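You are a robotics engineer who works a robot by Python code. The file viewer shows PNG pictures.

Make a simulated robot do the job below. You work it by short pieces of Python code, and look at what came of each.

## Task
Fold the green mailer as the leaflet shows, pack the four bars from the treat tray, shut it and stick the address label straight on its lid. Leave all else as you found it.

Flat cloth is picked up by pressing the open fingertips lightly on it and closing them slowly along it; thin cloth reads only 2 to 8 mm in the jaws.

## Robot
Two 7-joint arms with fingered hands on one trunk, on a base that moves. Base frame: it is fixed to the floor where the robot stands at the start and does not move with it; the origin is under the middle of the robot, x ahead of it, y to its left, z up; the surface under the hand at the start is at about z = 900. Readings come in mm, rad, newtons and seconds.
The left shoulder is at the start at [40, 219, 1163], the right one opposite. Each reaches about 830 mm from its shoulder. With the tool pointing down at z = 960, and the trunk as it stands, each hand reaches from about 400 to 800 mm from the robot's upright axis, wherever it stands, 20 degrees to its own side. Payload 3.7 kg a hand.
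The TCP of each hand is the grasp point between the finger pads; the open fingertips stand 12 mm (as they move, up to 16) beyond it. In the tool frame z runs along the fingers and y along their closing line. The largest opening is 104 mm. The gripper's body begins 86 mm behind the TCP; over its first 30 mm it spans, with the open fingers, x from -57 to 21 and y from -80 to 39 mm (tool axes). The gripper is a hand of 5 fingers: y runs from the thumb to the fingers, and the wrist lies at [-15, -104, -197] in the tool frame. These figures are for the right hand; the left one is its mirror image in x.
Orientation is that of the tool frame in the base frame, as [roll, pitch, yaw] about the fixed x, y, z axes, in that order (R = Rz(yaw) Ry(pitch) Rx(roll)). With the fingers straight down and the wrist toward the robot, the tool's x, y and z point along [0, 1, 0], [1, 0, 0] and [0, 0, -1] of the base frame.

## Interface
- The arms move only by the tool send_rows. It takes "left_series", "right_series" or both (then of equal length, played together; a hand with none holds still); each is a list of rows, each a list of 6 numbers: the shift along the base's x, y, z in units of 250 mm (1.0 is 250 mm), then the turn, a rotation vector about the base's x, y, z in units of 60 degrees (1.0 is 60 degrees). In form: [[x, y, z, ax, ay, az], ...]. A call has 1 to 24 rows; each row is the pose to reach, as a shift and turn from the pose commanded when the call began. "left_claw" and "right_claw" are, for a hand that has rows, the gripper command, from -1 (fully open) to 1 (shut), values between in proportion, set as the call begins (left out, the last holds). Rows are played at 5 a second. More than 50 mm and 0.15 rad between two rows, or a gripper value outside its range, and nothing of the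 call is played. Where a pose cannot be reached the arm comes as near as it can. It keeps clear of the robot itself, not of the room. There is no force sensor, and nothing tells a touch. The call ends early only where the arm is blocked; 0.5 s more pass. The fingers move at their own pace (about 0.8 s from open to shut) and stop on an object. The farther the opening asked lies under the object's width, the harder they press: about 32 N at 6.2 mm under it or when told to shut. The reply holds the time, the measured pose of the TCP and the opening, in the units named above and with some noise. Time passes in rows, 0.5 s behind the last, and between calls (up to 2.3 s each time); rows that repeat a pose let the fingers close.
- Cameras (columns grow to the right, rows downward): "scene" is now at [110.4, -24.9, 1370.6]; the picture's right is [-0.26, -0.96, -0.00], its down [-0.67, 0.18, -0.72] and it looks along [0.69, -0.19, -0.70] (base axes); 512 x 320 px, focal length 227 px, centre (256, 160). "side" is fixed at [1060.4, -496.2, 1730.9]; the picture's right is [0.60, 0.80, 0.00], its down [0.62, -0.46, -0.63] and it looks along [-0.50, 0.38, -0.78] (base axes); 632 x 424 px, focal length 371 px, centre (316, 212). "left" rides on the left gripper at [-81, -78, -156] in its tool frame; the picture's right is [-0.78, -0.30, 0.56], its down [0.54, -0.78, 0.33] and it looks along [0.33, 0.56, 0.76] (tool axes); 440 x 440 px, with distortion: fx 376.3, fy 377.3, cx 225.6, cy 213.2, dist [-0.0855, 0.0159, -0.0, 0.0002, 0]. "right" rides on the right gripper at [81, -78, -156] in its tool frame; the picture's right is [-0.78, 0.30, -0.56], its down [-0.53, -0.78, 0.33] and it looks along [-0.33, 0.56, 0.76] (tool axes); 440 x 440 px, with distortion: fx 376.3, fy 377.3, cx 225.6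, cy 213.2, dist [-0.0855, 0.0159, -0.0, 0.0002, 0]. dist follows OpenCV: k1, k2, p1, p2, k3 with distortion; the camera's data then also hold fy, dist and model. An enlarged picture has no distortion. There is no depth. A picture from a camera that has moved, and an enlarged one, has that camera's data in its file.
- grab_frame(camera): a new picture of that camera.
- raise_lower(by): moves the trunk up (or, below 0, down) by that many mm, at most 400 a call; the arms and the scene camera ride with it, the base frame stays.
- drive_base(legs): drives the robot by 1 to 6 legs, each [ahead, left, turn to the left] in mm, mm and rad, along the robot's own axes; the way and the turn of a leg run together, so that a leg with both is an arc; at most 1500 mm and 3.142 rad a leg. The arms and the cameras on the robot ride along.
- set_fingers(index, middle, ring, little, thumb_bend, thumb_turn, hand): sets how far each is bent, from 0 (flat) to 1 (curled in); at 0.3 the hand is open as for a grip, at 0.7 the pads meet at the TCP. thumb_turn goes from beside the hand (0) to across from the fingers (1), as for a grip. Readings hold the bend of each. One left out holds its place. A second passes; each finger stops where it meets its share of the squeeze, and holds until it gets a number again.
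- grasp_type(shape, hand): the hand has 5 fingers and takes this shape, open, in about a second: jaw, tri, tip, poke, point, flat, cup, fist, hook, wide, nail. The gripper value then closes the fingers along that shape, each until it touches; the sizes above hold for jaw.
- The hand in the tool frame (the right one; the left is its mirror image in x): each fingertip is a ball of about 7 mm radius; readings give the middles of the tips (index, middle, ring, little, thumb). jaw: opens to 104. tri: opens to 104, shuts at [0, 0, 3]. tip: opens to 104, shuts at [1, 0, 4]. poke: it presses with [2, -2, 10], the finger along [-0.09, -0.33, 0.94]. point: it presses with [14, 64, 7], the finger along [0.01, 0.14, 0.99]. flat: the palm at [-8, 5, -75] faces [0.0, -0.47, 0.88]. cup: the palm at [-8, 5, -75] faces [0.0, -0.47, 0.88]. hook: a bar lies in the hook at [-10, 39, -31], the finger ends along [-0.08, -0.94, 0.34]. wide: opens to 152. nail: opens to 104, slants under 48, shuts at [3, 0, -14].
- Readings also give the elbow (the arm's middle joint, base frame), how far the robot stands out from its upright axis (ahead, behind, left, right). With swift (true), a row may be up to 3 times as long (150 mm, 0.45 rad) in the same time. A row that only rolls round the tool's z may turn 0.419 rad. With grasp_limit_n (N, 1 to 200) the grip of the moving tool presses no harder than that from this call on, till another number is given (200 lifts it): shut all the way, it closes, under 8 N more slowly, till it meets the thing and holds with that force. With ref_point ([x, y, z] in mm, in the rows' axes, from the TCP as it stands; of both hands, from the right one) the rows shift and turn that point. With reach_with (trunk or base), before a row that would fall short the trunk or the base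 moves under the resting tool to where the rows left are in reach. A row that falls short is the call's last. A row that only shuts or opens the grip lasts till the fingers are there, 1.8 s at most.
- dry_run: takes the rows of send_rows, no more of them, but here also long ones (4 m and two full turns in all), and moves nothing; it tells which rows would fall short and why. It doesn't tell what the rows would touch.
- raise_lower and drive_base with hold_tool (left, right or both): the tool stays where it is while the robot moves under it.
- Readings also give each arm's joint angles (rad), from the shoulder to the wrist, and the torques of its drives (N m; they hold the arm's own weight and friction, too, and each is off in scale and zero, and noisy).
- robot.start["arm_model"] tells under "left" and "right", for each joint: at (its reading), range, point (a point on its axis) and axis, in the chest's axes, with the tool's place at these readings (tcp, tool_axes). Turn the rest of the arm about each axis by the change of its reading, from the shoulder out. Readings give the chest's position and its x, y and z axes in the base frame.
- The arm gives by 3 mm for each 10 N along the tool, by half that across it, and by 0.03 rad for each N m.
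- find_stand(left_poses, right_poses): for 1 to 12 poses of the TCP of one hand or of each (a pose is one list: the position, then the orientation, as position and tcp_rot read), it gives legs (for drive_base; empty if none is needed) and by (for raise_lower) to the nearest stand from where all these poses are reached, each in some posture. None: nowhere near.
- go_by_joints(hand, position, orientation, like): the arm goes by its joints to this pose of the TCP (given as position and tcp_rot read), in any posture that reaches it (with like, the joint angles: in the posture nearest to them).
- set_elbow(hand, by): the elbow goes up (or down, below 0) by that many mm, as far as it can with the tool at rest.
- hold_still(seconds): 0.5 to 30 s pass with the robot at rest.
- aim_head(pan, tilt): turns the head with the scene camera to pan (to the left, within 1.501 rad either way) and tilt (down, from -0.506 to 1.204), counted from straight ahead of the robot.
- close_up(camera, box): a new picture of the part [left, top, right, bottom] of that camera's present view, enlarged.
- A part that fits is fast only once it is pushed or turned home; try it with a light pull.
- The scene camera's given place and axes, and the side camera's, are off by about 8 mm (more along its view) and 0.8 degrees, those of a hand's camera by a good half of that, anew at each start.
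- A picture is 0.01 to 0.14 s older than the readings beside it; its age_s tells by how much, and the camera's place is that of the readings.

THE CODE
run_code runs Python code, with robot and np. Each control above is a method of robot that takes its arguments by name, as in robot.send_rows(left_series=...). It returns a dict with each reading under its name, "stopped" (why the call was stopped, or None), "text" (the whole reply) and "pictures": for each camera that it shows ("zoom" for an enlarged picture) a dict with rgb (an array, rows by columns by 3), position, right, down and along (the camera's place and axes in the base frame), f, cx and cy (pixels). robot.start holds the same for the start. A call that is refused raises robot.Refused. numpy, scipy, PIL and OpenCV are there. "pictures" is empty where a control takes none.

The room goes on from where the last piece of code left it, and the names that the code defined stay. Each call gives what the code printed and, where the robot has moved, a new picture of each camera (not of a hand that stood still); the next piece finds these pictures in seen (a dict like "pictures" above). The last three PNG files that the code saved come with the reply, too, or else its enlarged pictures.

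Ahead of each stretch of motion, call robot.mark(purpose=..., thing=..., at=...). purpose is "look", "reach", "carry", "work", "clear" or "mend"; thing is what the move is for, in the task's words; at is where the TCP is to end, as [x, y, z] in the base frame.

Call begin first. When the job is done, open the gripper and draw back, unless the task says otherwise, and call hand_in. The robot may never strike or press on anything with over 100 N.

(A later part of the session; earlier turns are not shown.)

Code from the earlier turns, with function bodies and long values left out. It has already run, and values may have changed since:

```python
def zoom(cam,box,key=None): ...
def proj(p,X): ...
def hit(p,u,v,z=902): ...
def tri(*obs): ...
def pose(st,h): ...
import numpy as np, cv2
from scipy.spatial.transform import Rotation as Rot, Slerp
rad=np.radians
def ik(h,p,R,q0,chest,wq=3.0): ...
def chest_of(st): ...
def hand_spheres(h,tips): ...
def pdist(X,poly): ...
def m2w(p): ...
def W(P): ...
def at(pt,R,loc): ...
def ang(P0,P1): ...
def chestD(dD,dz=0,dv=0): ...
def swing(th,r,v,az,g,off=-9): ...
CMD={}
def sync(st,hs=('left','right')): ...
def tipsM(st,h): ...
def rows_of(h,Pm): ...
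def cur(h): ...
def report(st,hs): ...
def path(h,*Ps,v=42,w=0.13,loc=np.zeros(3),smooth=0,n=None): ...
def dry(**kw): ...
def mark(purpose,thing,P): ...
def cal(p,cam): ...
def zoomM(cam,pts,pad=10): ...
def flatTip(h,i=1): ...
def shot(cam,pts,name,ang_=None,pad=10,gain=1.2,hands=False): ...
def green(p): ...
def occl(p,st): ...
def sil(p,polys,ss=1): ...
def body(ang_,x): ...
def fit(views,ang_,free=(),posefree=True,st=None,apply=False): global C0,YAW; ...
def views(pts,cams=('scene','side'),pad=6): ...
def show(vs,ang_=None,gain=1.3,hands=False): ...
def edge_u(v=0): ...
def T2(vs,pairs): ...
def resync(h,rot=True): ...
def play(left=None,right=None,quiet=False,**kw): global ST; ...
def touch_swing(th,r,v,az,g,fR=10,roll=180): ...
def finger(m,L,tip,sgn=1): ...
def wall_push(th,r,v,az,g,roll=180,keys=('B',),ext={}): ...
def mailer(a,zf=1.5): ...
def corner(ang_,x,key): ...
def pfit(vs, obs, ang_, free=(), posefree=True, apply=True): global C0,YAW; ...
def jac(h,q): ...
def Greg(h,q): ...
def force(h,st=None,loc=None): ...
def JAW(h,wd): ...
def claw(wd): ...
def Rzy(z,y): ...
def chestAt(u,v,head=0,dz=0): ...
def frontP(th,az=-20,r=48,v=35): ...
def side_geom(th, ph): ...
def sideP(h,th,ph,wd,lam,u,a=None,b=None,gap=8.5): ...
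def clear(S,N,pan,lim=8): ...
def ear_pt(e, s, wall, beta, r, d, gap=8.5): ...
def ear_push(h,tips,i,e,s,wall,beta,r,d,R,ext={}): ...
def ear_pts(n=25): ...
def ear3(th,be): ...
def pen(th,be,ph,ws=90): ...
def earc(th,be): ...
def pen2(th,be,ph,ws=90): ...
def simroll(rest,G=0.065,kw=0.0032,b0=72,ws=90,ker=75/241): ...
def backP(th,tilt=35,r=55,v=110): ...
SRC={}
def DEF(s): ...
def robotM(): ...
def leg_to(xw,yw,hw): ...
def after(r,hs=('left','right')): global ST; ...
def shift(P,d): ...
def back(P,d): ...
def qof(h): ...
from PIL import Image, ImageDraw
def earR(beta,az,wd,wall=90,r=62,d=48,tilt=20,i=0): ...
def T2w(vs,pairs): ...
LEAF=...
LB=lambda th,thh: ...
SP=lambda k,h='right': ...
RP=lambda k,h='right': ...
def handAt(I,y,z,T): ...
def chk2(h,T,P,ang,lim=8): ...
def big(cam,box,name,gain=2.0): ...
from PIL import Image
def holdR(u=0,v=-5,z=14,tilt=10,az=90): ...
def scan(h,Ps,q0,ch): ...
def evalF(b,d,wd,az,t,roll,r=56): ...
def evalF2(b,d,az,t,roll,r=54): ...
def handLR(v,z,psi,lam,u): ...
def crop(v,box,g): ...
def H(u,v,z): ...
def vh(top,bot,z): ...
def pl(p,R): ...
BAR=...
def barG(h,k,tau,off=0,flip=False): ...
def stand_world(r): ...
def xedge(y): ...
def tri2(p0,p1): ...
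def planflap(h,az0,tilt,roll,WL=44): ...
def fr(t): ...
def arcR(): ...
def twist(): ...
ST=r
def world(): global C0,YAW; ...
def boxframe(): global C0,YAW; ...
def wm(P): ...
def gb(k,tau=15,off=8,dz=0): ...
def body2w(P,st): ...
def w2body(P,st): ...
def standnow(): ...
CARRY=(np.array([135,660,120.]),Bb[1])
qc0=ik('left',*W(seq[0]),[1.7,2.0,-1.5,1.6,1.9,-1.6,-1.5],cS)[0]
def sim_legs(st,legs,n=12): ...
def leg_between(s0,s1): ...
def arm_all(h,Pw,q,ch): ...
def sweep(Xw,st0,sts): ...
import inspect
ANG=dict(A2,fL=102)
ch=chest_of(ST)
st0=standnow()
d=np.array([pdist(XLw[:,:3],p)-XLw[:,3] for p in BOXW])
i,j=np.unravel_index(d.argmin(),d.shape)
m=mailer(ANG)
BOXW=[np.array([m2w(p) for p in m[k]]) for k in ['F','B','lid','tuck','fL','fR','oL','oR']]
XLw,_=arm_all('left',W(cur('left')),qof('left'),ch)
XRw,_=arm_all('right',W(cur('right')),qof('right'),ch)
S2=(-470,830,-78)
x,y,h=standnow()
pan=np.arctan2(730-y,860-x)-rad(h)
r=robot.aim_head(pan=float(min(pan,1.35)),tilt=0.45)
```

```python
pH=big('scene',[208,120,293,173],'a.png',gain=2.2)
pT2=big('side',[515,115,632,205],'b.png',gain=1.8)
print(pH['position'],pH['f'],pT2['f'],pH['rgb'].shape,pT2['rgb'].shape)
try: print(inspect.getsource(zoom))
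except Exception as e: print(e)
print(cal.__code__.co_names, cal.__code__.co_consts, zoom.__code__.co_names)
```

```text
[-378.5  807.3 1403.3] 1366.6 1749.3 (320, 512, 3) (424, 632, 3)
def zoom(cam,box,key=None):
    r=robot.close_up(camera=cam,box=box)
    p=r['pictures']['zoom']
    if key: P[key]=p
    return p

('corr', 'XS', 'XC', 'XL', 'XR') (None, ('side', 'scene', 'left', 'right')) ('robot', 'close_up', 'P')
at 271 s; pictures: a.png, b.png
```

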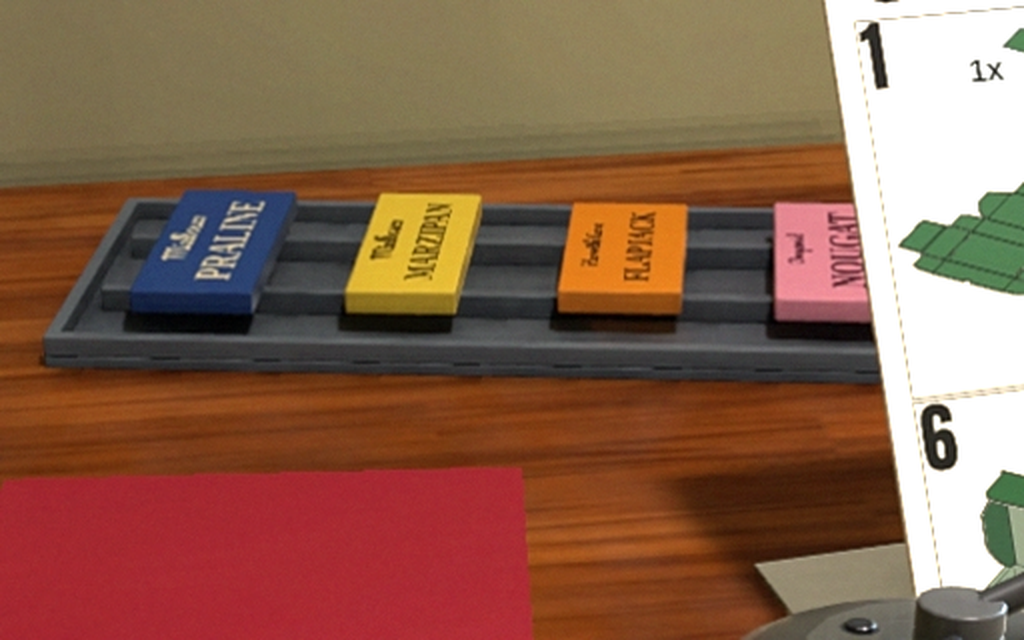

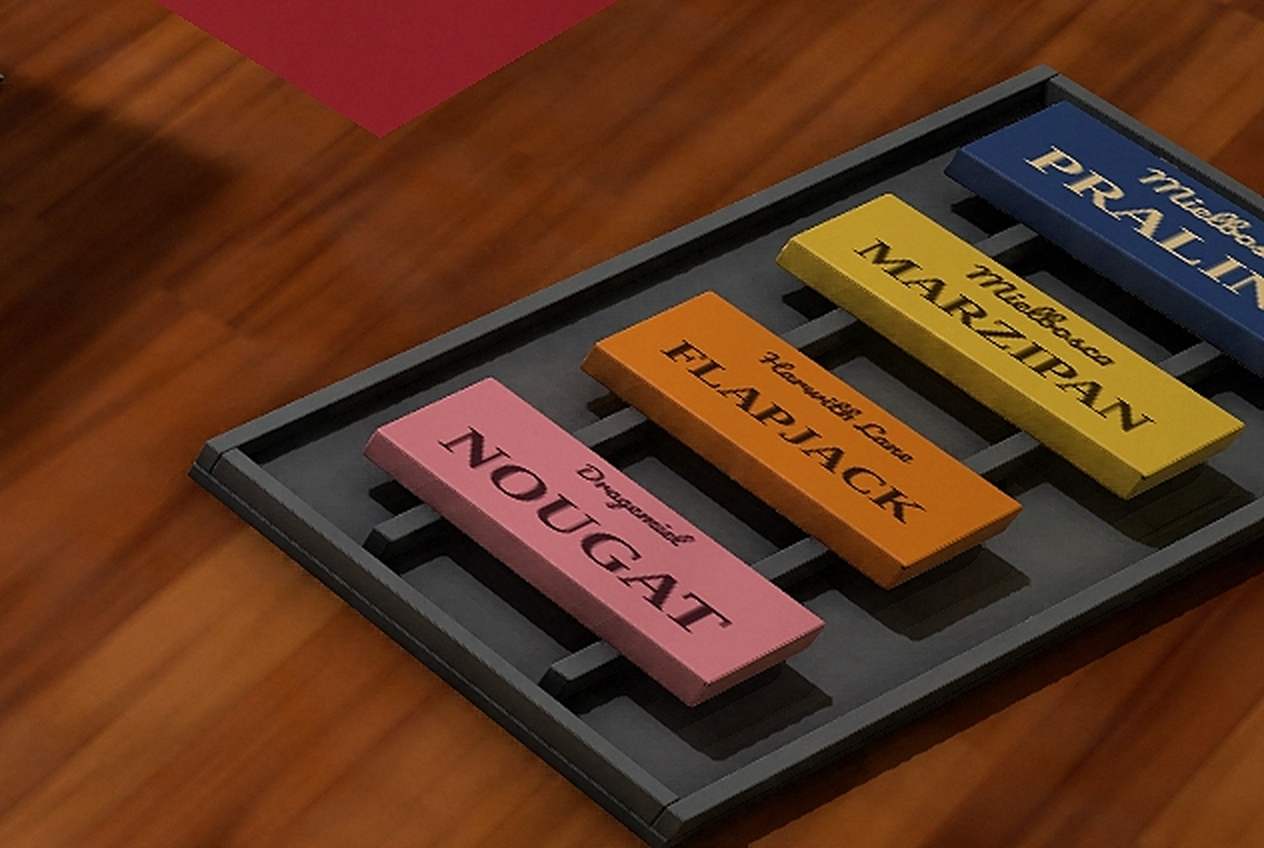

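```python
cH=cal(pH,'scene'); cT=cal(pT2,'side')
OH={'blue':{'NL':(131,293),'NR':(252,294),'FL':(185,192),'FR':(296,193),'nr':(251,313),'nl':(132,311)},
'yellow':{'NL':(346,292),'NR':(458,293),'FL':(380,194),'FR':(482,195),'nr':(457,313),'nl':(347,311)},
'orange':{'NL':(558,292),'NR':(682,293),'FL':(574,204),'FR':(688,205),'nr':(682,314),'nl':(558,312)},
'pink':{'NL':(775,301),'FL':(775,203),'nl':(776,321)},'misc':{'tray':(43,338),'red':(521,467)}}
OS={'pink':{'NR':(376,430),'NL':(491,377),'FR':(708,685),'FL':(824,624),'nr':(363,452),'fr':(694,706)},
'orange':{'NR':(595,343),'NL':(709,291),'FR':(905,568),'FL':(1022,508),'nr':(581,366),'fr':(889,589)},
'yellow':{'NR':(790,240),'NL':(888,193),'FR':(1143,479),'FL':(1245,425),'nr':(776,261),'fr':(1128,499)},
'blue':{'NR':(960,149),'NL':(1064,100),'nr':(945,170)},'misc':{'tray':(1043,64),'red':(380,137)}}
for k in OH:
    for c in OH[k]:
        if c in OS[k]:
            a,b=np.array(OH[k][c])/2,np.array(OS[k][c])/2
            print(k,c,tri((cH,*a),(cT,*b)))
print(hit(cH,521/2,467/2,900.3),hit(cT,190,68.5,900.3))
```

```text
blue NL (array([825.96, 919.57, 926.88]), [2.1, 2.1])
blue NR (array([818.01, 862.89, 927.01]), [1.6, 1.6])
blue nr (array([818.06, 863.8 , 917.3 ]), [1.5, 1.5])
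yellow NL (array([815.56, 819.06, 927.11]), [1.4, 1.4])
yellow NR (array([808.64, 767.03, 927.32]), [1.3, 1.3])
yellow FL (array([948.72, 800.25, 926.74]), [0.9, 0.9])
yellow FR (array([941.5 , 748.22, 926.64]), [0.5, 0.5])
yellow nr (array([808.67, 767.8 , 917.4 ]), [1.4, 1.4])
orange NL (array([806.31, 720.36, 926.81]), [1.0, 1.0])
orange NR (array([798.02, 663.2 , 927.53]), [1.1, 1.1])
orange FL (array([924.8 , 702.72, 926.55]), [0.8, 0.8])
orange FR (array([916.62, 645.56, 926.86]), [0.6, 0.6])
orange nr (array([798.27, 663.2 , 917.11]), [1.4, 1.4])
pink NL (array([786.35, 621.19, 926.49]), [0.9, 0.9])
pink FL (array([914.51, 601.39, 926.93]), [0.3, 0.3])
misc tray (array([806.6 , 959.44, 913.28]), [1.6, 1.6])
misc red (array([677.61, 746.57, 898.51]), [0.9, 0.9])
[672.09 746.33 900.3 ] [678.47 745.47 900.3 ]
at 271 s; pictures: none, as the robot has not moved
```

```python
world()
ZB=927.0
def barfit(k):
    pts={}
    for c in('NL','NR','FL','FR'):
        if c in OS[k]: pts[c]=hit(cT,*(np.array(OS[k][c])/2),ZB)
        else: pts[c]=None
    return pts
for k in ['pink','orange','yellow']:
    p=barfit(k); c=np.mean(list(p.values()),0); e=(p['FL']+p['FR']-p['NL']-p['NR'])/2; w=(p['NL']+p['FL']-p['NR']-p['FR'])/2
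    BAR[k]=(np.array([c[0],c[1],923.]),round(np.linalg.norm(e),1),round(np.linalg.norm(w),1),round(np.degrees(np.arctan2(e[1],e[0])),1))
p={c:hit(cH,*(np.array(OH['blue'][c])/2),ZB) for c in('NL','NR','FL','FR')}; print(p)
p2={c:hit(cH,*(np.array(OH['yellow'][c])/2),ZB) for c in('NL','NR','FL','FR')}; dy=BAR['yellow'][0]-np.mean(list(p2.values()),0); print(dy)
c=np.mean(list(p.values()),0)+dy; e=(p['FL']+p['FR']-p['NL']-p['NR'])/2
BAR['blue']=(c,round(np.linalg.norm(e),1),57.3,round(np.degrees(np.arctan2(e[1],e[0])),1))
print(BAR)
# rails
for uv in [(378,525),(556,664),(835,313),(1020,437)]: print('rail',hit(cT,uv[0]/2,uv[1]/2,917.5))
st=standnow(); ch=chest_of(ST)
Pc=body2w((CARRY[0]+[0,0,900],CARRY[1]),st); r=ik('left',*Pc,qc0,ch); qc=r[0]; print(Pc[0],qc,r[1])
qa=qof('left')
out=[]
for t in np.linspace(0,1,15):
    q=qa*(1-t)+qc*t; P_=fkM('left',q,ch); X,_=arm_spheres('left',P_,q,ch)
    out.append((np.round(P_[0]).astype(int).tolist(),int(min((pdist(X[:,:3],poly)-X[:,3]).min() for poly in LEAF)),int((X[:,0]+X[:,3]).max()),int((X[:,2]-X[:,3]).min())))
for o in out: print(o)
G=gb('yellow',14,6,0); S_,N_=hand_spheres('left',JAW('left',53)); 
print(G[0],JAW('left',53))
tips=np.array([[-5.8,33,3.7],[11.6,32.5,4.3],[28.7,34.4,-0.4],[42.6,35,-11.2],[0.1,-34.4,3.1]])
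print(np.round(tips@G[1].T+G[0]-(BAR['yellow'][0]-[0,0,900]),1))
```

```text
{'NL': array([820.76, 918.09, 927.  ]), 'NR': array([814.28, 861.9 , 927.  ]), 'FL': array([958.07, 899.08, 927.  ]), 'FR': array([951.25, 842.51, 927.  ])}
[ 2.59  2.2  -4.  ]
{'pink': (array([846.77, 584.74, 923.  ]), np.float64(129.8), np.float64(54.7), np.float64(-8.9)), 'orange': (array([861.57, 684.3 , 923.  ]), np.float64(120.2), np.float64(57.2), np.float64(-9.1)), 'yellow': (array([878.71, 785.35, 923.  ]), np.float64(134.8), np.float64(53.0), np.float64(-8.9)), 'blue': (array([888.68, 882.6 , 923.  ]), np.float64(138.5), 57.3, np.float64(-8.0))}
rail [802.08 540.4  917.5 ]
rail [871.82 529.88 917.5 ]
rail [835.72 760.41 917.5 ]
rail [905.7  750.41 917.5 ]
[ 191.92  844.91 1020.  ] [ 1.82  2.34 -1.4   1.62  1.88 -1.42 -1.14] 0.0010712453091705537
([-114, 298, 181], 340, 123, 1050)
([-51, 288, 218], 316, 152, 1071)
([19, 290, 251], 293, 179, 1092)
([93, 305, 277], 273, 202, 1102)
([166, 335, 293], 254, 241, 1108)
([232, 379, 299], 237, 294, 1112)
([287, 434, 293], 181, 342, 1114)
([326, 496, 276], 133, 377, 1115)
([348, 560, 253], 96, 398, 1113)
([353, 623, 225], 72, 402, 1092)
([341, 682, 197], 83, 392, 1069)
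([316, 734, 170], 121, 369, 1048)
([280, 778, 148], 165, 333, 1031)
([238, 815, 131], 212, 286, 1017)
([192, 845, 120], 259, 231, 1005)
[872.78 786.28  23.  ] [[ -6.    33.25   6.49]
 [ 11.    33.5    7.  ]
 [ 27.51  34.5    3.  ]
 [ 42.51  33.95 -12.57]
 [ -0.   -34.25   5.49]]
[[-15.7 -30.9  -5. ]
 [  1.2 -33.1  -1.4]
 [ 16.2 -37.4   7.3]
 [ 26.8 -39.6  21.2]
 [  0.2  34.8  -3. ]]
at 271 s; pictures: none, as the robot has not moved
```

```python
robot.mark(purpose='reach',thing='bars on the treat tray',at=[float(v) for v in Pc[0]])
r=robot.go_by_joints(hand='left',position=[float(v) for v in Pc[0]],orientation=[float(v) for v in Rot.from_matrix(Pc[1]).as_euler('xyz')],like=[float(v) for v in qc])
ST=r; print(r['stopped']); CMD['left']=(Pc[0].copy(),Pc[1].copy())
after(r); report(ST,['left']); print(qof('left'),standnow())
```

```text
None
resync left [-0.2 -1.7  0.1]
resync right [ 0.2 -1.9 -0.7]
left tcp [191.5 846.7 120.1] dev [ 0.2  1.7 -0.1] rot [0. 0. 0.] w 50.2 q [ 1.78  2.35 -1.4   1.62  1.9  -1.4  -1.15] elb [ -67. 1094.  224.]
   tips [[182.7, 815.6, 115.1], [199.7, 814.1, 118.7], [214.8, 810.0, 127.4], [225.5, 808.0, 141.3], [196.6, 879.7, 117.1]] bend [0.51, 0.51, 0.51, 0.51, 0.5, 1.0]
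[ 1.78  2.35 -1.4   1.62  1.9  -1.4  -1.15] (-481.7, 836.8, np.float64(-77.75037279925272))
at 277 s; pictures: scene, left, side
```

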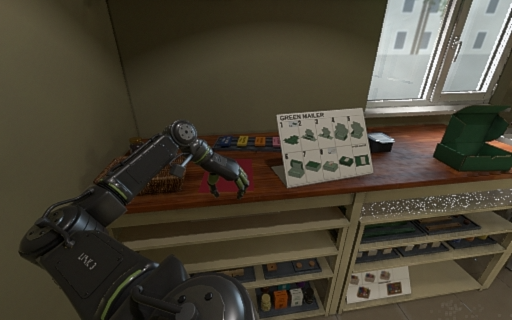

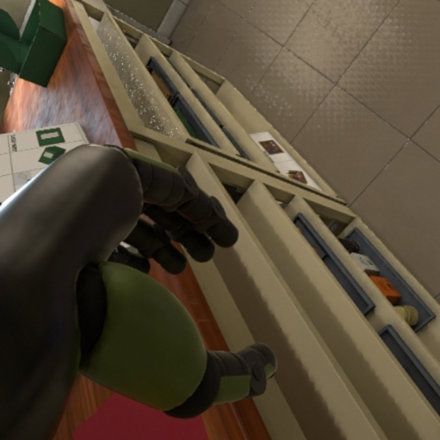

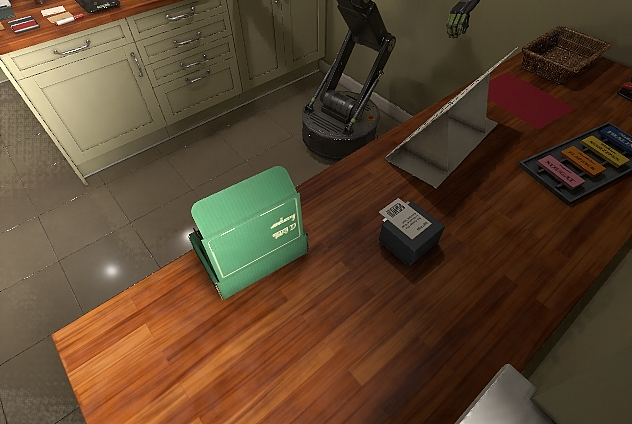

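```python
pb=big('side',[285,85,405,170],'a.png',gain=2.2); cb=cal(pb,'side')
im=Image.open('a.png'); d=ImageDraw.Draw(im); x,y,h=standnow()
for rr,z,col in[(250,0,(255,255,0)),(275,0,(255,0,0)),(250,150,(0,255,255))]:
    pts=[tuple(2*np.array(proj(cb,np.array([x+rr*np.cos(a),y+rr*np.sin(a),z]))).ravel()[:2]) for a in np.linspace(0,2*np.pi,60)]; d.line(pts,fill=col)
im.save('a.png')
for stx in [52,40,30,20]:
    chs=chestAt(stx,870,-78); print(stx,[ (k,scan('left',[gb(k,14,6,40),gb(k,14,6,3.5)],qc,chs)[0]) for k in BAR])
```

```text
52 [('pink', '0.72(j5@1)'), ('orange', '0.61(j5@1)'), ('yellow', '0.65(j3@1)'), ('blue', '0.52(j4@1)')]
40 [('pink', '0.64(j4@1)'), ('orange', '0.55(j5@1)'), ('yellow', '0.56(j5@1)'), ('blue', '0.27(j4@1)')]
30 [('pink', '0.51(j4@1)'), ('orange', '0.52(j5@1)'), ('yellow', '0.38(j5@1)'), ('blue', '-3.42(j3@1)')]
20 [('pink', '0.31(j4@1)'), ('orange', '0.48(j4@1)'), ('yellow', '0.19(j4@1)'), ('blue', '-7.80(j3@1)')]
at 277 s; pictures: a.png
```

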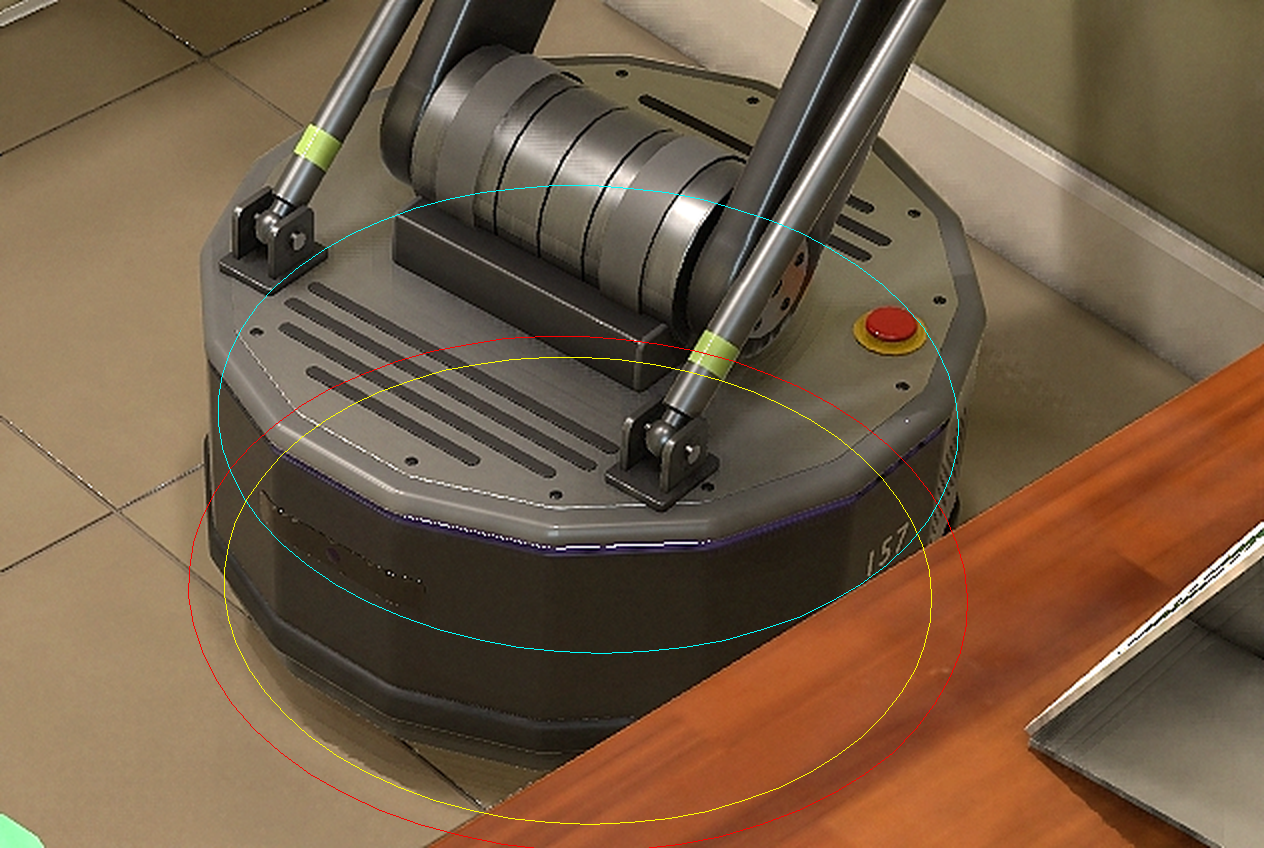

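```python
STAND=(53.,870.,-78.)
st=standnow(); lg=leg_between(st,STAND); print(lg)
Pt=body2w(w2body(W(cur('left')),st),STAND)
robot.mark(purpose='reach',thing='bars on the treat tray',at=[float(v) for v in Pt[0]])
r=robot.drive_base(legs=[lg]); after(r); print(standnow(),r['stopped']); report(ST,['left'])
```

```text
[79.85013442525319, 529.7459202535721, -0.004356816555576955]
resync left [ 2.4 -0.8 -1.4]
resync right [ 2.1 -1.  -0.9]
(44.8, 866.8, np.float64(-77.8076685787658)) None
left tcp [717.2 878.1 121.5] dev [-2.4  0.8  1.4] rot [0. 0. 0.] w 50.2 q [ 1.78  2.35 -1.4   1.62  1.91 -1.4  -1.15] elb [ 458. 1123.  226.]
   tips [[708.3, 847.0, 116.5], [725.2, 845.4, 120.2], [740.2, 841.3, 129.0], [750.9, 839.2, 142.9], [722.5, 911.1, 118.5]] bend [0.51, 0.51, 0.51, 0.51, 0.5, 1.0]
at 280 s; pictures: scene, right, left, side
```

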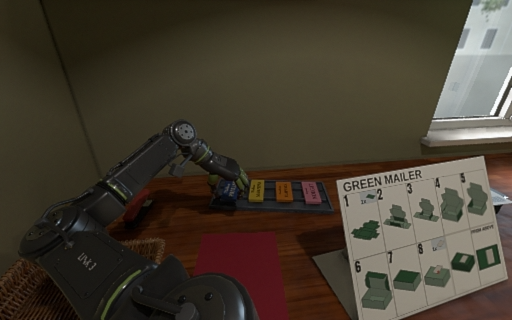

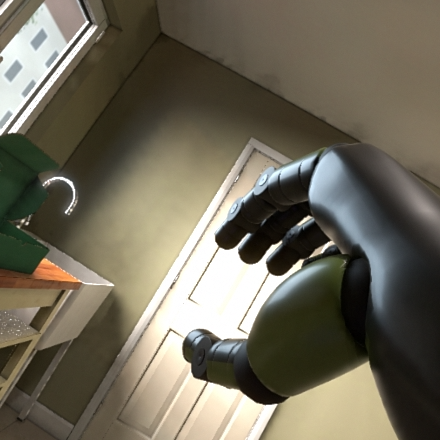

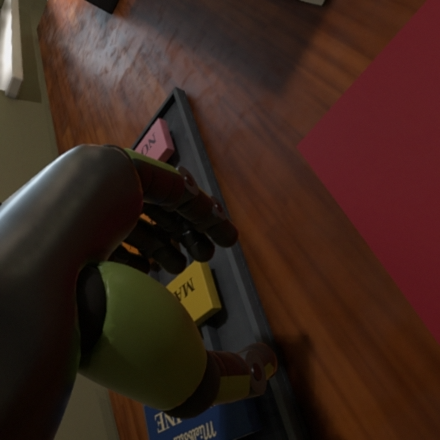

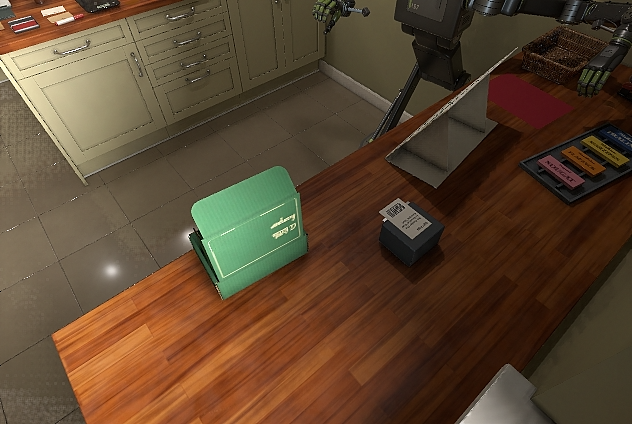

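```python
def barcorn(k,top=927.5,th=10):
    c,L,Wd,d=BAR[k]; e=np.array([np.cos(rad(d)),np.sin(rad(d)),0]); n=np.array([-e[1],e[0],0]); c=np.array([c[0],c[1],top])
    T=[c-e*L/2+n*Wd/2,c-e*L/2-n*Wd/2,c+e*L/2-n*Wd/2,c+e*L/2+n*Wd/2]
    return np.array(T+[p-[0,0,th] for p in T])
def drawbars(name,c,ks=None,top=927.5):
    im=Image.open(name); d=ImageDraw.Draw(im)
    for k in ks or BAR:
        u=[tuple(2*np.array(proj(c,p)).ravel()[:2]) for p in barcorn(k,top)]
        for i,j in[(0,1),(1,2),(2,3),(3,0),(0,4),(1,5),(4,5)]: d.line([u[i],u[j]],fill=(0,255,255))
    im.save(name)
pL=big('left',[140,230,260,350],'a.png',gain=2.6); cL=cal(pL,'left')
pL2=big('left',[120,80,320,280],'c.png',gain=2.6); cL2=cal(pL2,'left')
pH2=big('scene',[205,160,340,244],'b.png',gain=2.4); cH2=cal(pH2,'scene')
drawbars('a.png',cL); drawbars('b.png',cH2); drawbars('c.png',cL2)
```

```text
at 280 s; pictures: a.png, b.png, c.png
```

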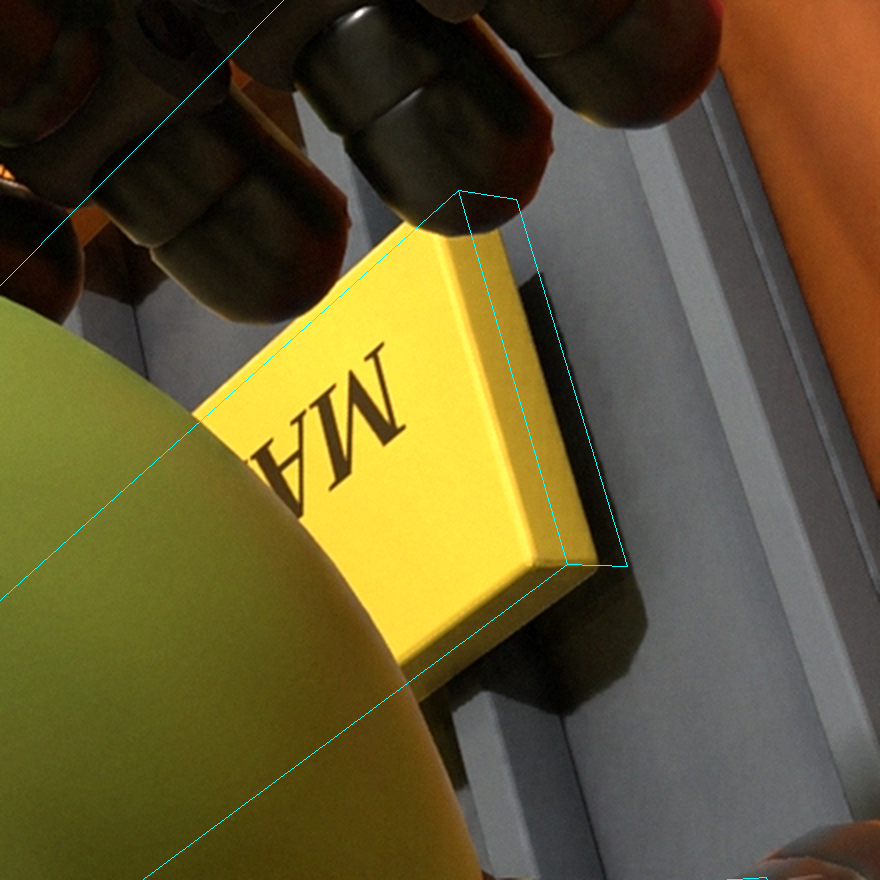

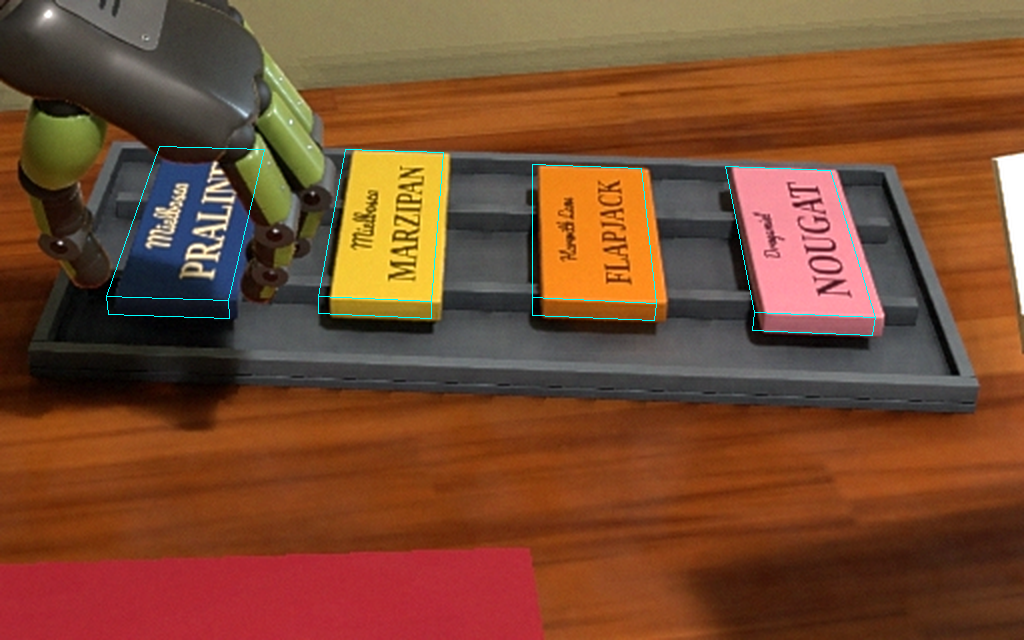

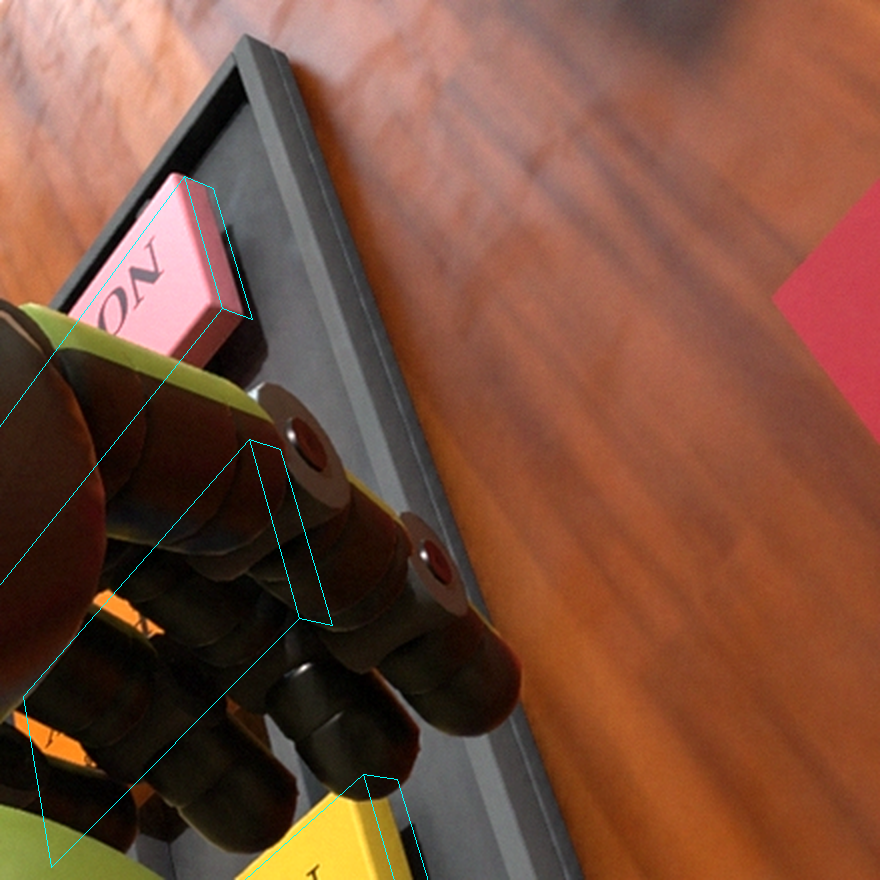

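```python
h2=lambda *uv: np.array(uv)/2
T_={'yNL':[(cL,*h2(533,564)),(cH2,*h2(329,299)),(cT,*h2(888,193))],
'ynl':[(cL,*h2(597,566)),(cH2,*h2(329,318))],
'pNR':[(cL2,*h2(174,172)),(cH2,*h2(884,316)),(cT,*h2(376,430))],
'pNL':[(cL2,*h2(209,305)),(cH2,*h2(762,314)),(cT,*h2(491,377))],
'red':[(cL2,*h2(773,298)),(cH2,*h2(528,548)),(cT,*h2(380,137))]}
for k,o in T_.items():
    print(k,'hand+head',tri(o[0],o[1]))
    if len(o)>2: print('    hand+side',tri(o[0],o[2]),'head+side',tri(o[1],o[2]),'all',tri(*o))
print('red hits',hit(cL2,*h2(773,298),900.3),hit(cH2,*h2(528,548),900.3),hit(cT,*h2(380,137),900.3))
for z in(927,929,931): print(z,hit(cL,*h2(533,564),z),hit(cH2,*h2(329,299),z),hit(cT,*h2(888,193),z))
```

```text
yNL hand+head (array([824.62, 815.97, 921.62]), [1.8, 1.8])
    hand+side (array([817.48, 819.53, 929.52]), [1.7, 1.7]) head+side (array([815.4 , 817.85, 927.82]), [1.5, 1.5]) all (array([817.05, 818.5 , 928.16]), [3.0, 3.0, 1.1])
ynl hand+head (array([824.5 , 816.05, 910.82]), [1.9, 1.9])
pNR hand+head (array([780.08, 562.88, 927.7 ]), [0.7, 0.7])
    hand+side (array([779.58, 564.63, 929.35]), [0.1, 0.1]) head+side (array([778.85, 564.24, 928.71]), [1.0, 1.0]) all (array([779.26, 564.14, 928.85]), [0.6, 1.2, 0.7])
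pNL hand+head (array([788.91, 617.39, 926.98]), [1.8, 1.8])
    hand+side (array([788.15, 618.73, 929.59]), [0.7, 0.7]) head+side (array([786.46, 619.26, 927.82]), [1.1, 1.1]) all (array([787.45, 618.83, 928.51]), [1.8, 2.1, 0.6])
red hand+head (array([680.24, 742.99, 894.83]), [0.1, 0.1])
    hand+side (array([678.61, 746.83, 899.49]), [0.5, 0.5]) head+side (array([677.39, 744.71, 899.3 ]), [1.6, 1.6]) all (array([678.26, 745.22, 898.64]), [1.4, 2.2, 1.5])
red hits [678.89 747.7  900.3 ] [674.37 744.17 900.3 ] [678.47 745.47 900.3 ]
927 [821.82 818.   927.  ] [814.27 817.07 927.  ] [815.62 821.73 927.  ]
929 [819.97 819.37 929.  ] [811.47 817.18 929.  ] [816.22 818.45 929.  ]
931 [818.12 820.73 931.  ] [808.67 817.3  931.  ] [816.83 815.17 931.  ]
at 280 s; pictures: none, as the robot has not moved
```

```python
for k in BAR:
    c,L,Wd,d=BAR[k]; BAR[k]=(np.array([c[0]+0.6,c[1]-3.2,924.]),L,Wd,-8.7)
world()
G=gb('yellow',14,6,3.5)
Ps=path('left',shift(G,[-25,10,62]),shift(G,[0,0,32]),G,v=36,smooth=1)
print(len(Ps),[np.round(p[0]).astype(int).tolist() for p in Ps])
print(scan('left',Ps,qof('left'),chest_of(ST))[0]); dry(left=Ps)
print(claw(74))
```

```text
7 [[746, 860, 114], [773, 842, 107], [800, 825, 101], [827, 807, 95], [853, 791, 85], [872, 783, 60], [873, 783, 28]]
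0.32(j2@0)
every row is in reach
left fingertips at the last pose, as now bent (base frame): [[864.0, 752.0, 922.0], [881.0, 750.0, 926.0], [896.0, 747.0, 934.0], [906.0, 743.0, 949.0], [880.0, 817.0, 925.0]]
-0.42307692307692313
at 280 s; pictures: scene, side
```

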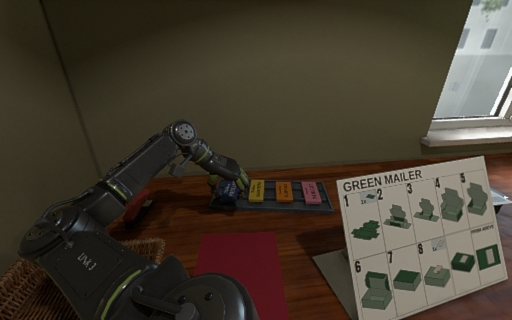

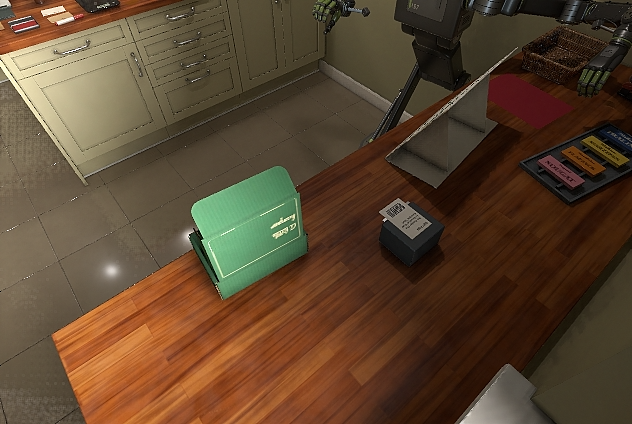

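```python
Ps=Ps[:-1]+[shift(G,[0,0,13]),G]
mark('reach','yellow bar',G)
play(left=Ps,left_claw=claw(74))
pH3=big('scene',[205,160,340,244],'b.png',gain=2.4)
pL3=big('left',[90,170,330,410],'a.png',gain=2.6)
pS3=big('side',[532,115,632,185],'c.png',gain=2.0)
```

```text
left tcp [872.5 784.8  27. ] dev [-0.9  1.7 -0.5] rot [-0.   0.1 -0.2] w 75.3 q [ 1.84  1.7  -1.95  0.65  2.3  -1.21 -1.66] elb [571. 961. 251.]
   tips [[860.8, 741.6, 21.2], [877.0, 739.8, 25.7], [893.2, 737.2, 33.9], [902.7, 733.3, 49.7], [880.5, 829.0, 23.8]] bend [0.41, 0.42, 0.42, 0.42, 0.41, 0.99]
at 282 s; pictures: scene, left, side, b.png, a.png, c.png
```

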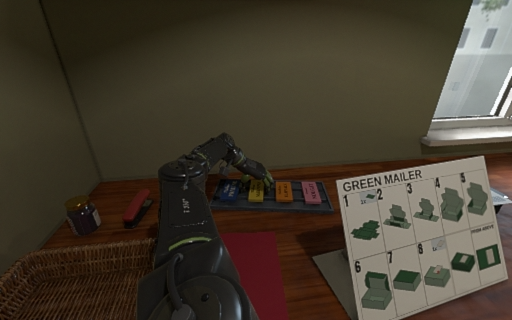

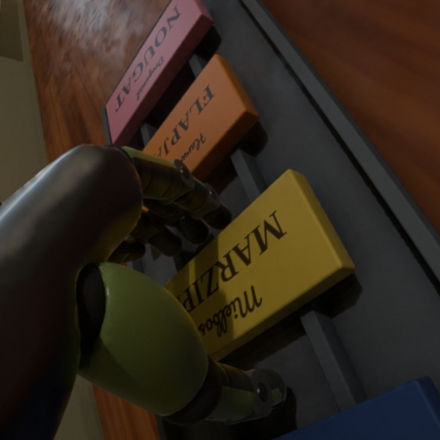

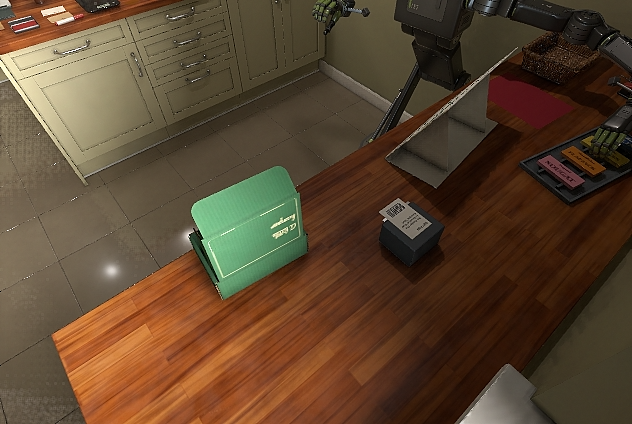

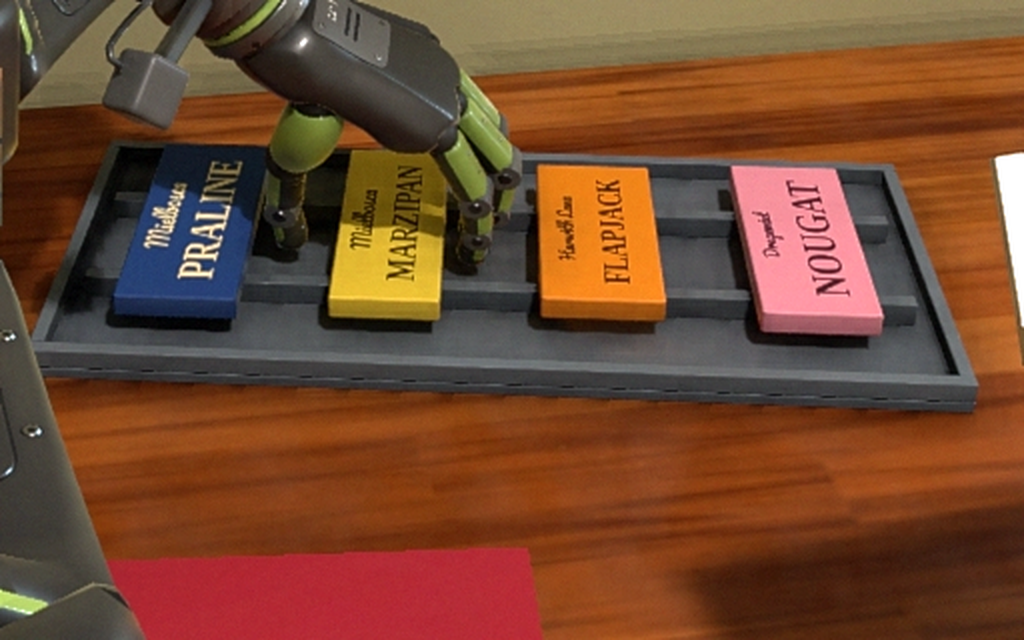

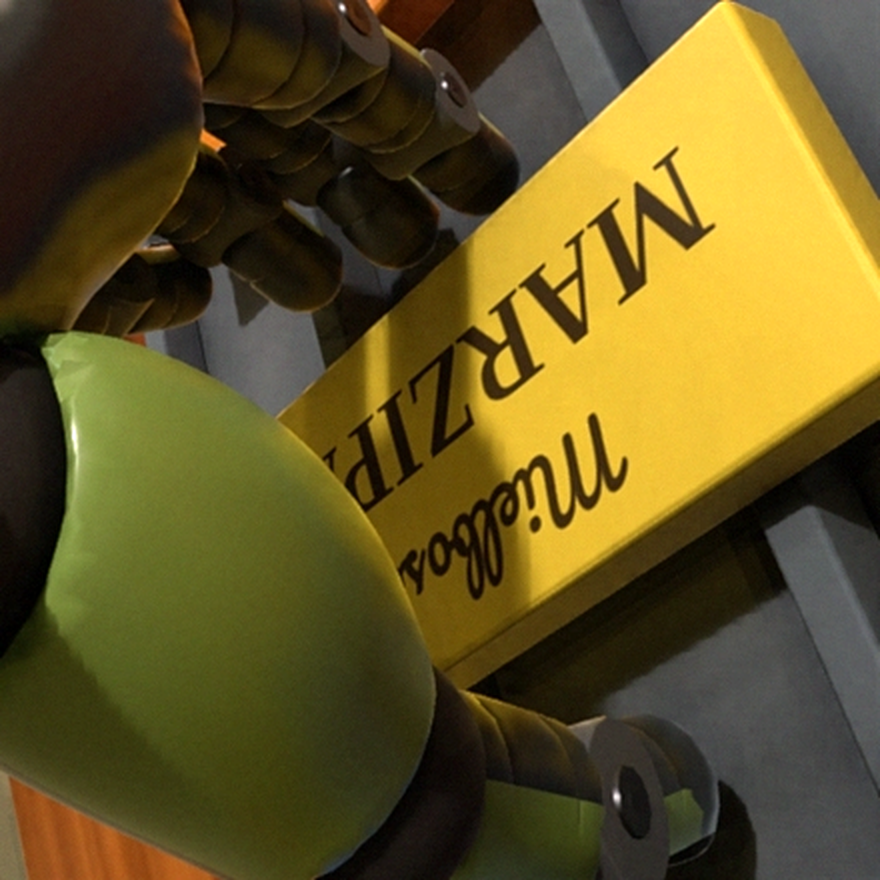

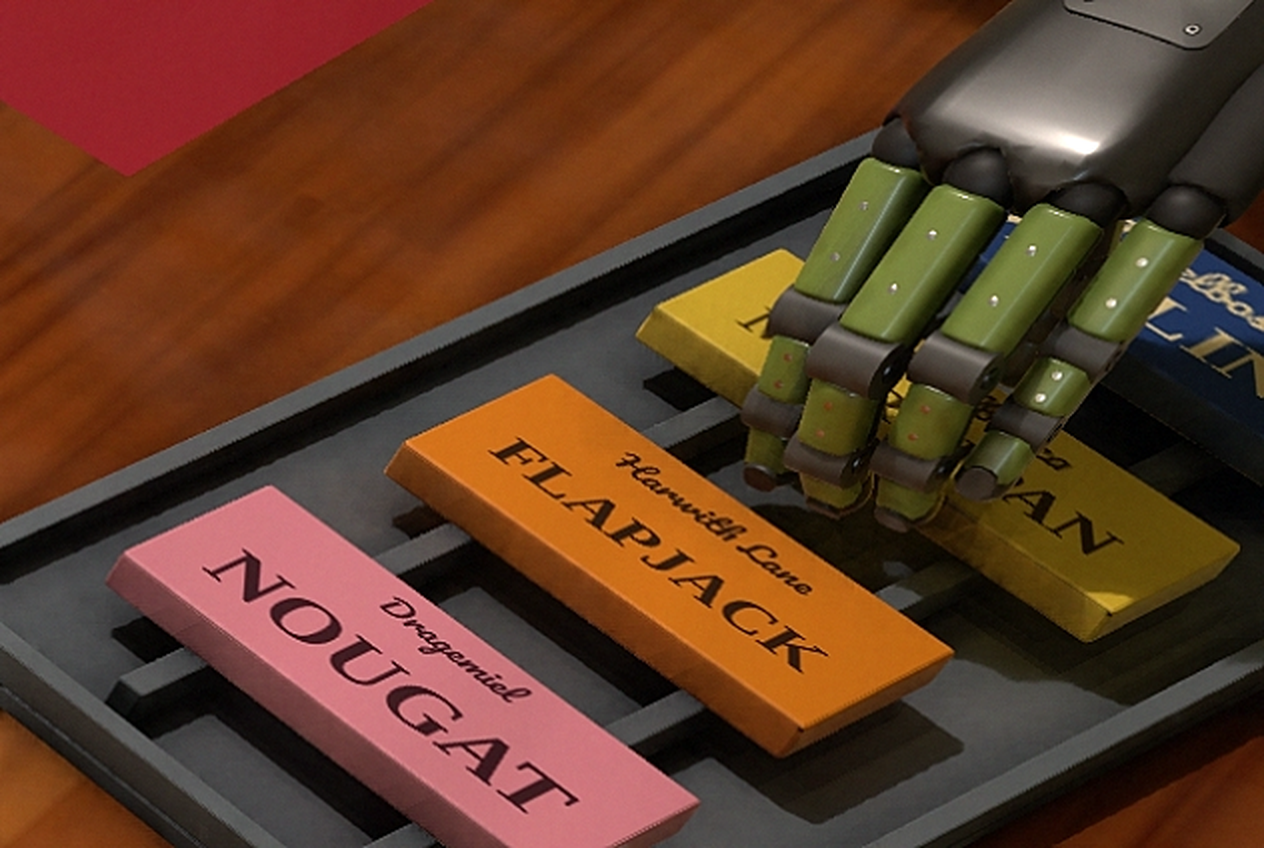

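```python
pL4=big('left',[200,0,440,300],'a.png',gain=2.4); cL4=cal(pL4,'left'); print(pL4['rgb'].shape)
drawbars('a.png',cL4,top=929)
# fingertip check
im=Image.open('a.png'); d=ImageDraw.Draw(im)
Pm=pose(ST,'left') if 'pose' in globals() else None
Rm=Rot.from_euler('xyz',ST['left_tcp_rot']).as_matrix(); tp=np.array(ST['left_fingertips'])@Rm.T+ST['left_position']
for t in tp:
    u=2*np.array(proj(cL4,t)).ravel()[:2]; rr=2*7*cL4['f']/np.linalg.norm(t-np.array(cL4['position'])); d.ellipse([u[0]-rr,u[1]-rr,u[0]+rr,u[1]+rr],outline=(255,0,0))
im.save('a.png')
```

```text
(440, 440, 3)
at 282 s; pictures: a.png
```

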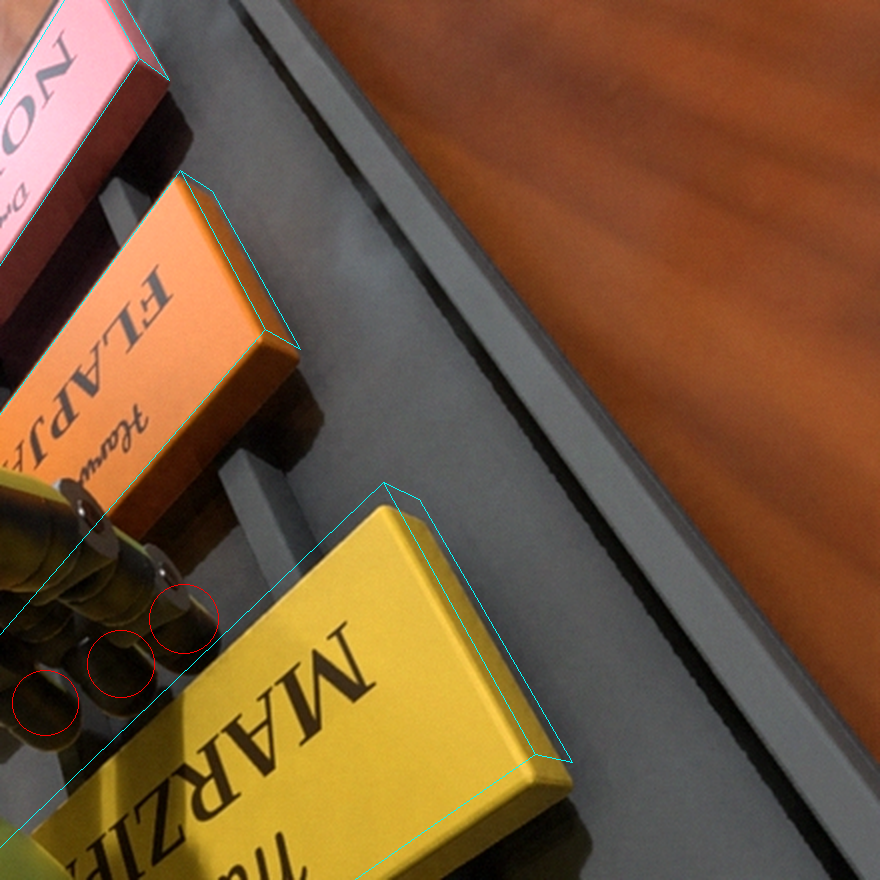

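```python
mark('reach','yellow bar',G)
play(left=[shift(G,[0,-1.5,0])],left_claw=1,grasp_limit_n=16)
print(ST['time_s'])
```

```text
left tcp [873.6 782.9  28. ] dev [0.2 1.3 0.5] rot [-0.   0.2 -0.2] w 63.6 q [ 1.84  1.7  -1.96  0.64  2.3  -1.21 -1.66] elb [573. 960. 254.]
   tips [[862.9, 745.7, 22.6], [879.9, 744.6, 26.5], [895.3, 742.0, 34.3], [904.8, 741.8, 50.5], [881.1, 821.0, 25.3]] bend [0.46, 0.47, 0.47, 0.5, 0.45, 0.99]
282.8
at 283 s; pictures: scene, left, side
```

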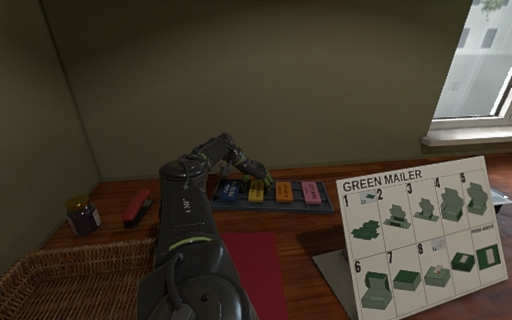

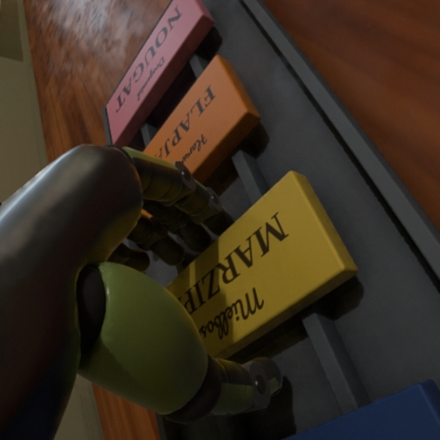

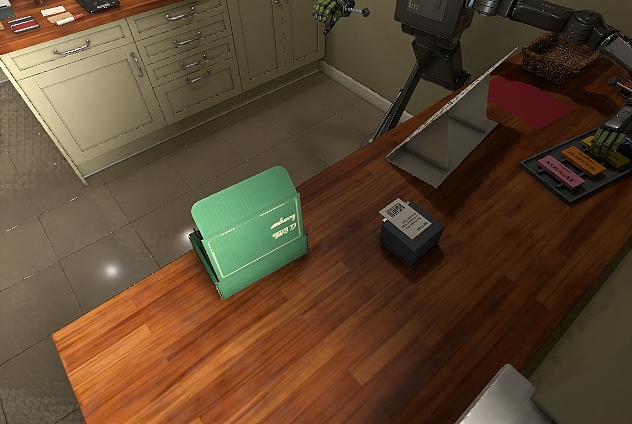

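```python
r=robot.grab_frame(camera='left'); print(r['time_s'],r['left_grip_width'],r['left_fingertips'],r['left_bend'])
pL5=big('left',[90,170,330,410],'a.png',gain=2.6)
```

```text
Traceback (most recent call last):
  File "code238", line 1, in <module>
    r=robot.grab_frame(camera='left'); print(r['time_s'],r['left_grip_width'],r['left_fingertips'],r['left_bend'])
                                             ~^^^^^^^^^^
KeyError: 'time_s'
at 283 s; pictures: none, as the robot has not moved
```

```python
r=robot.dry_run(left_series=[[0,0,0,0,0,0]]); print(r['text'][:900])
pL5=big('left',[90,170,330,410],'a.png',gain=2.6)
```

```text
every row is in reach
left fingertips at the last pose, as now bent (base frame): [[864.0, 750.0, 922.0], [881.0, 749.0, 926.0], [895.0, 748.0, 934.0], [908.0, 746.0, 950.0], [880.0, 815.0, 925.0]]
at 283 s; pictures: scene, left, side, a.png
```

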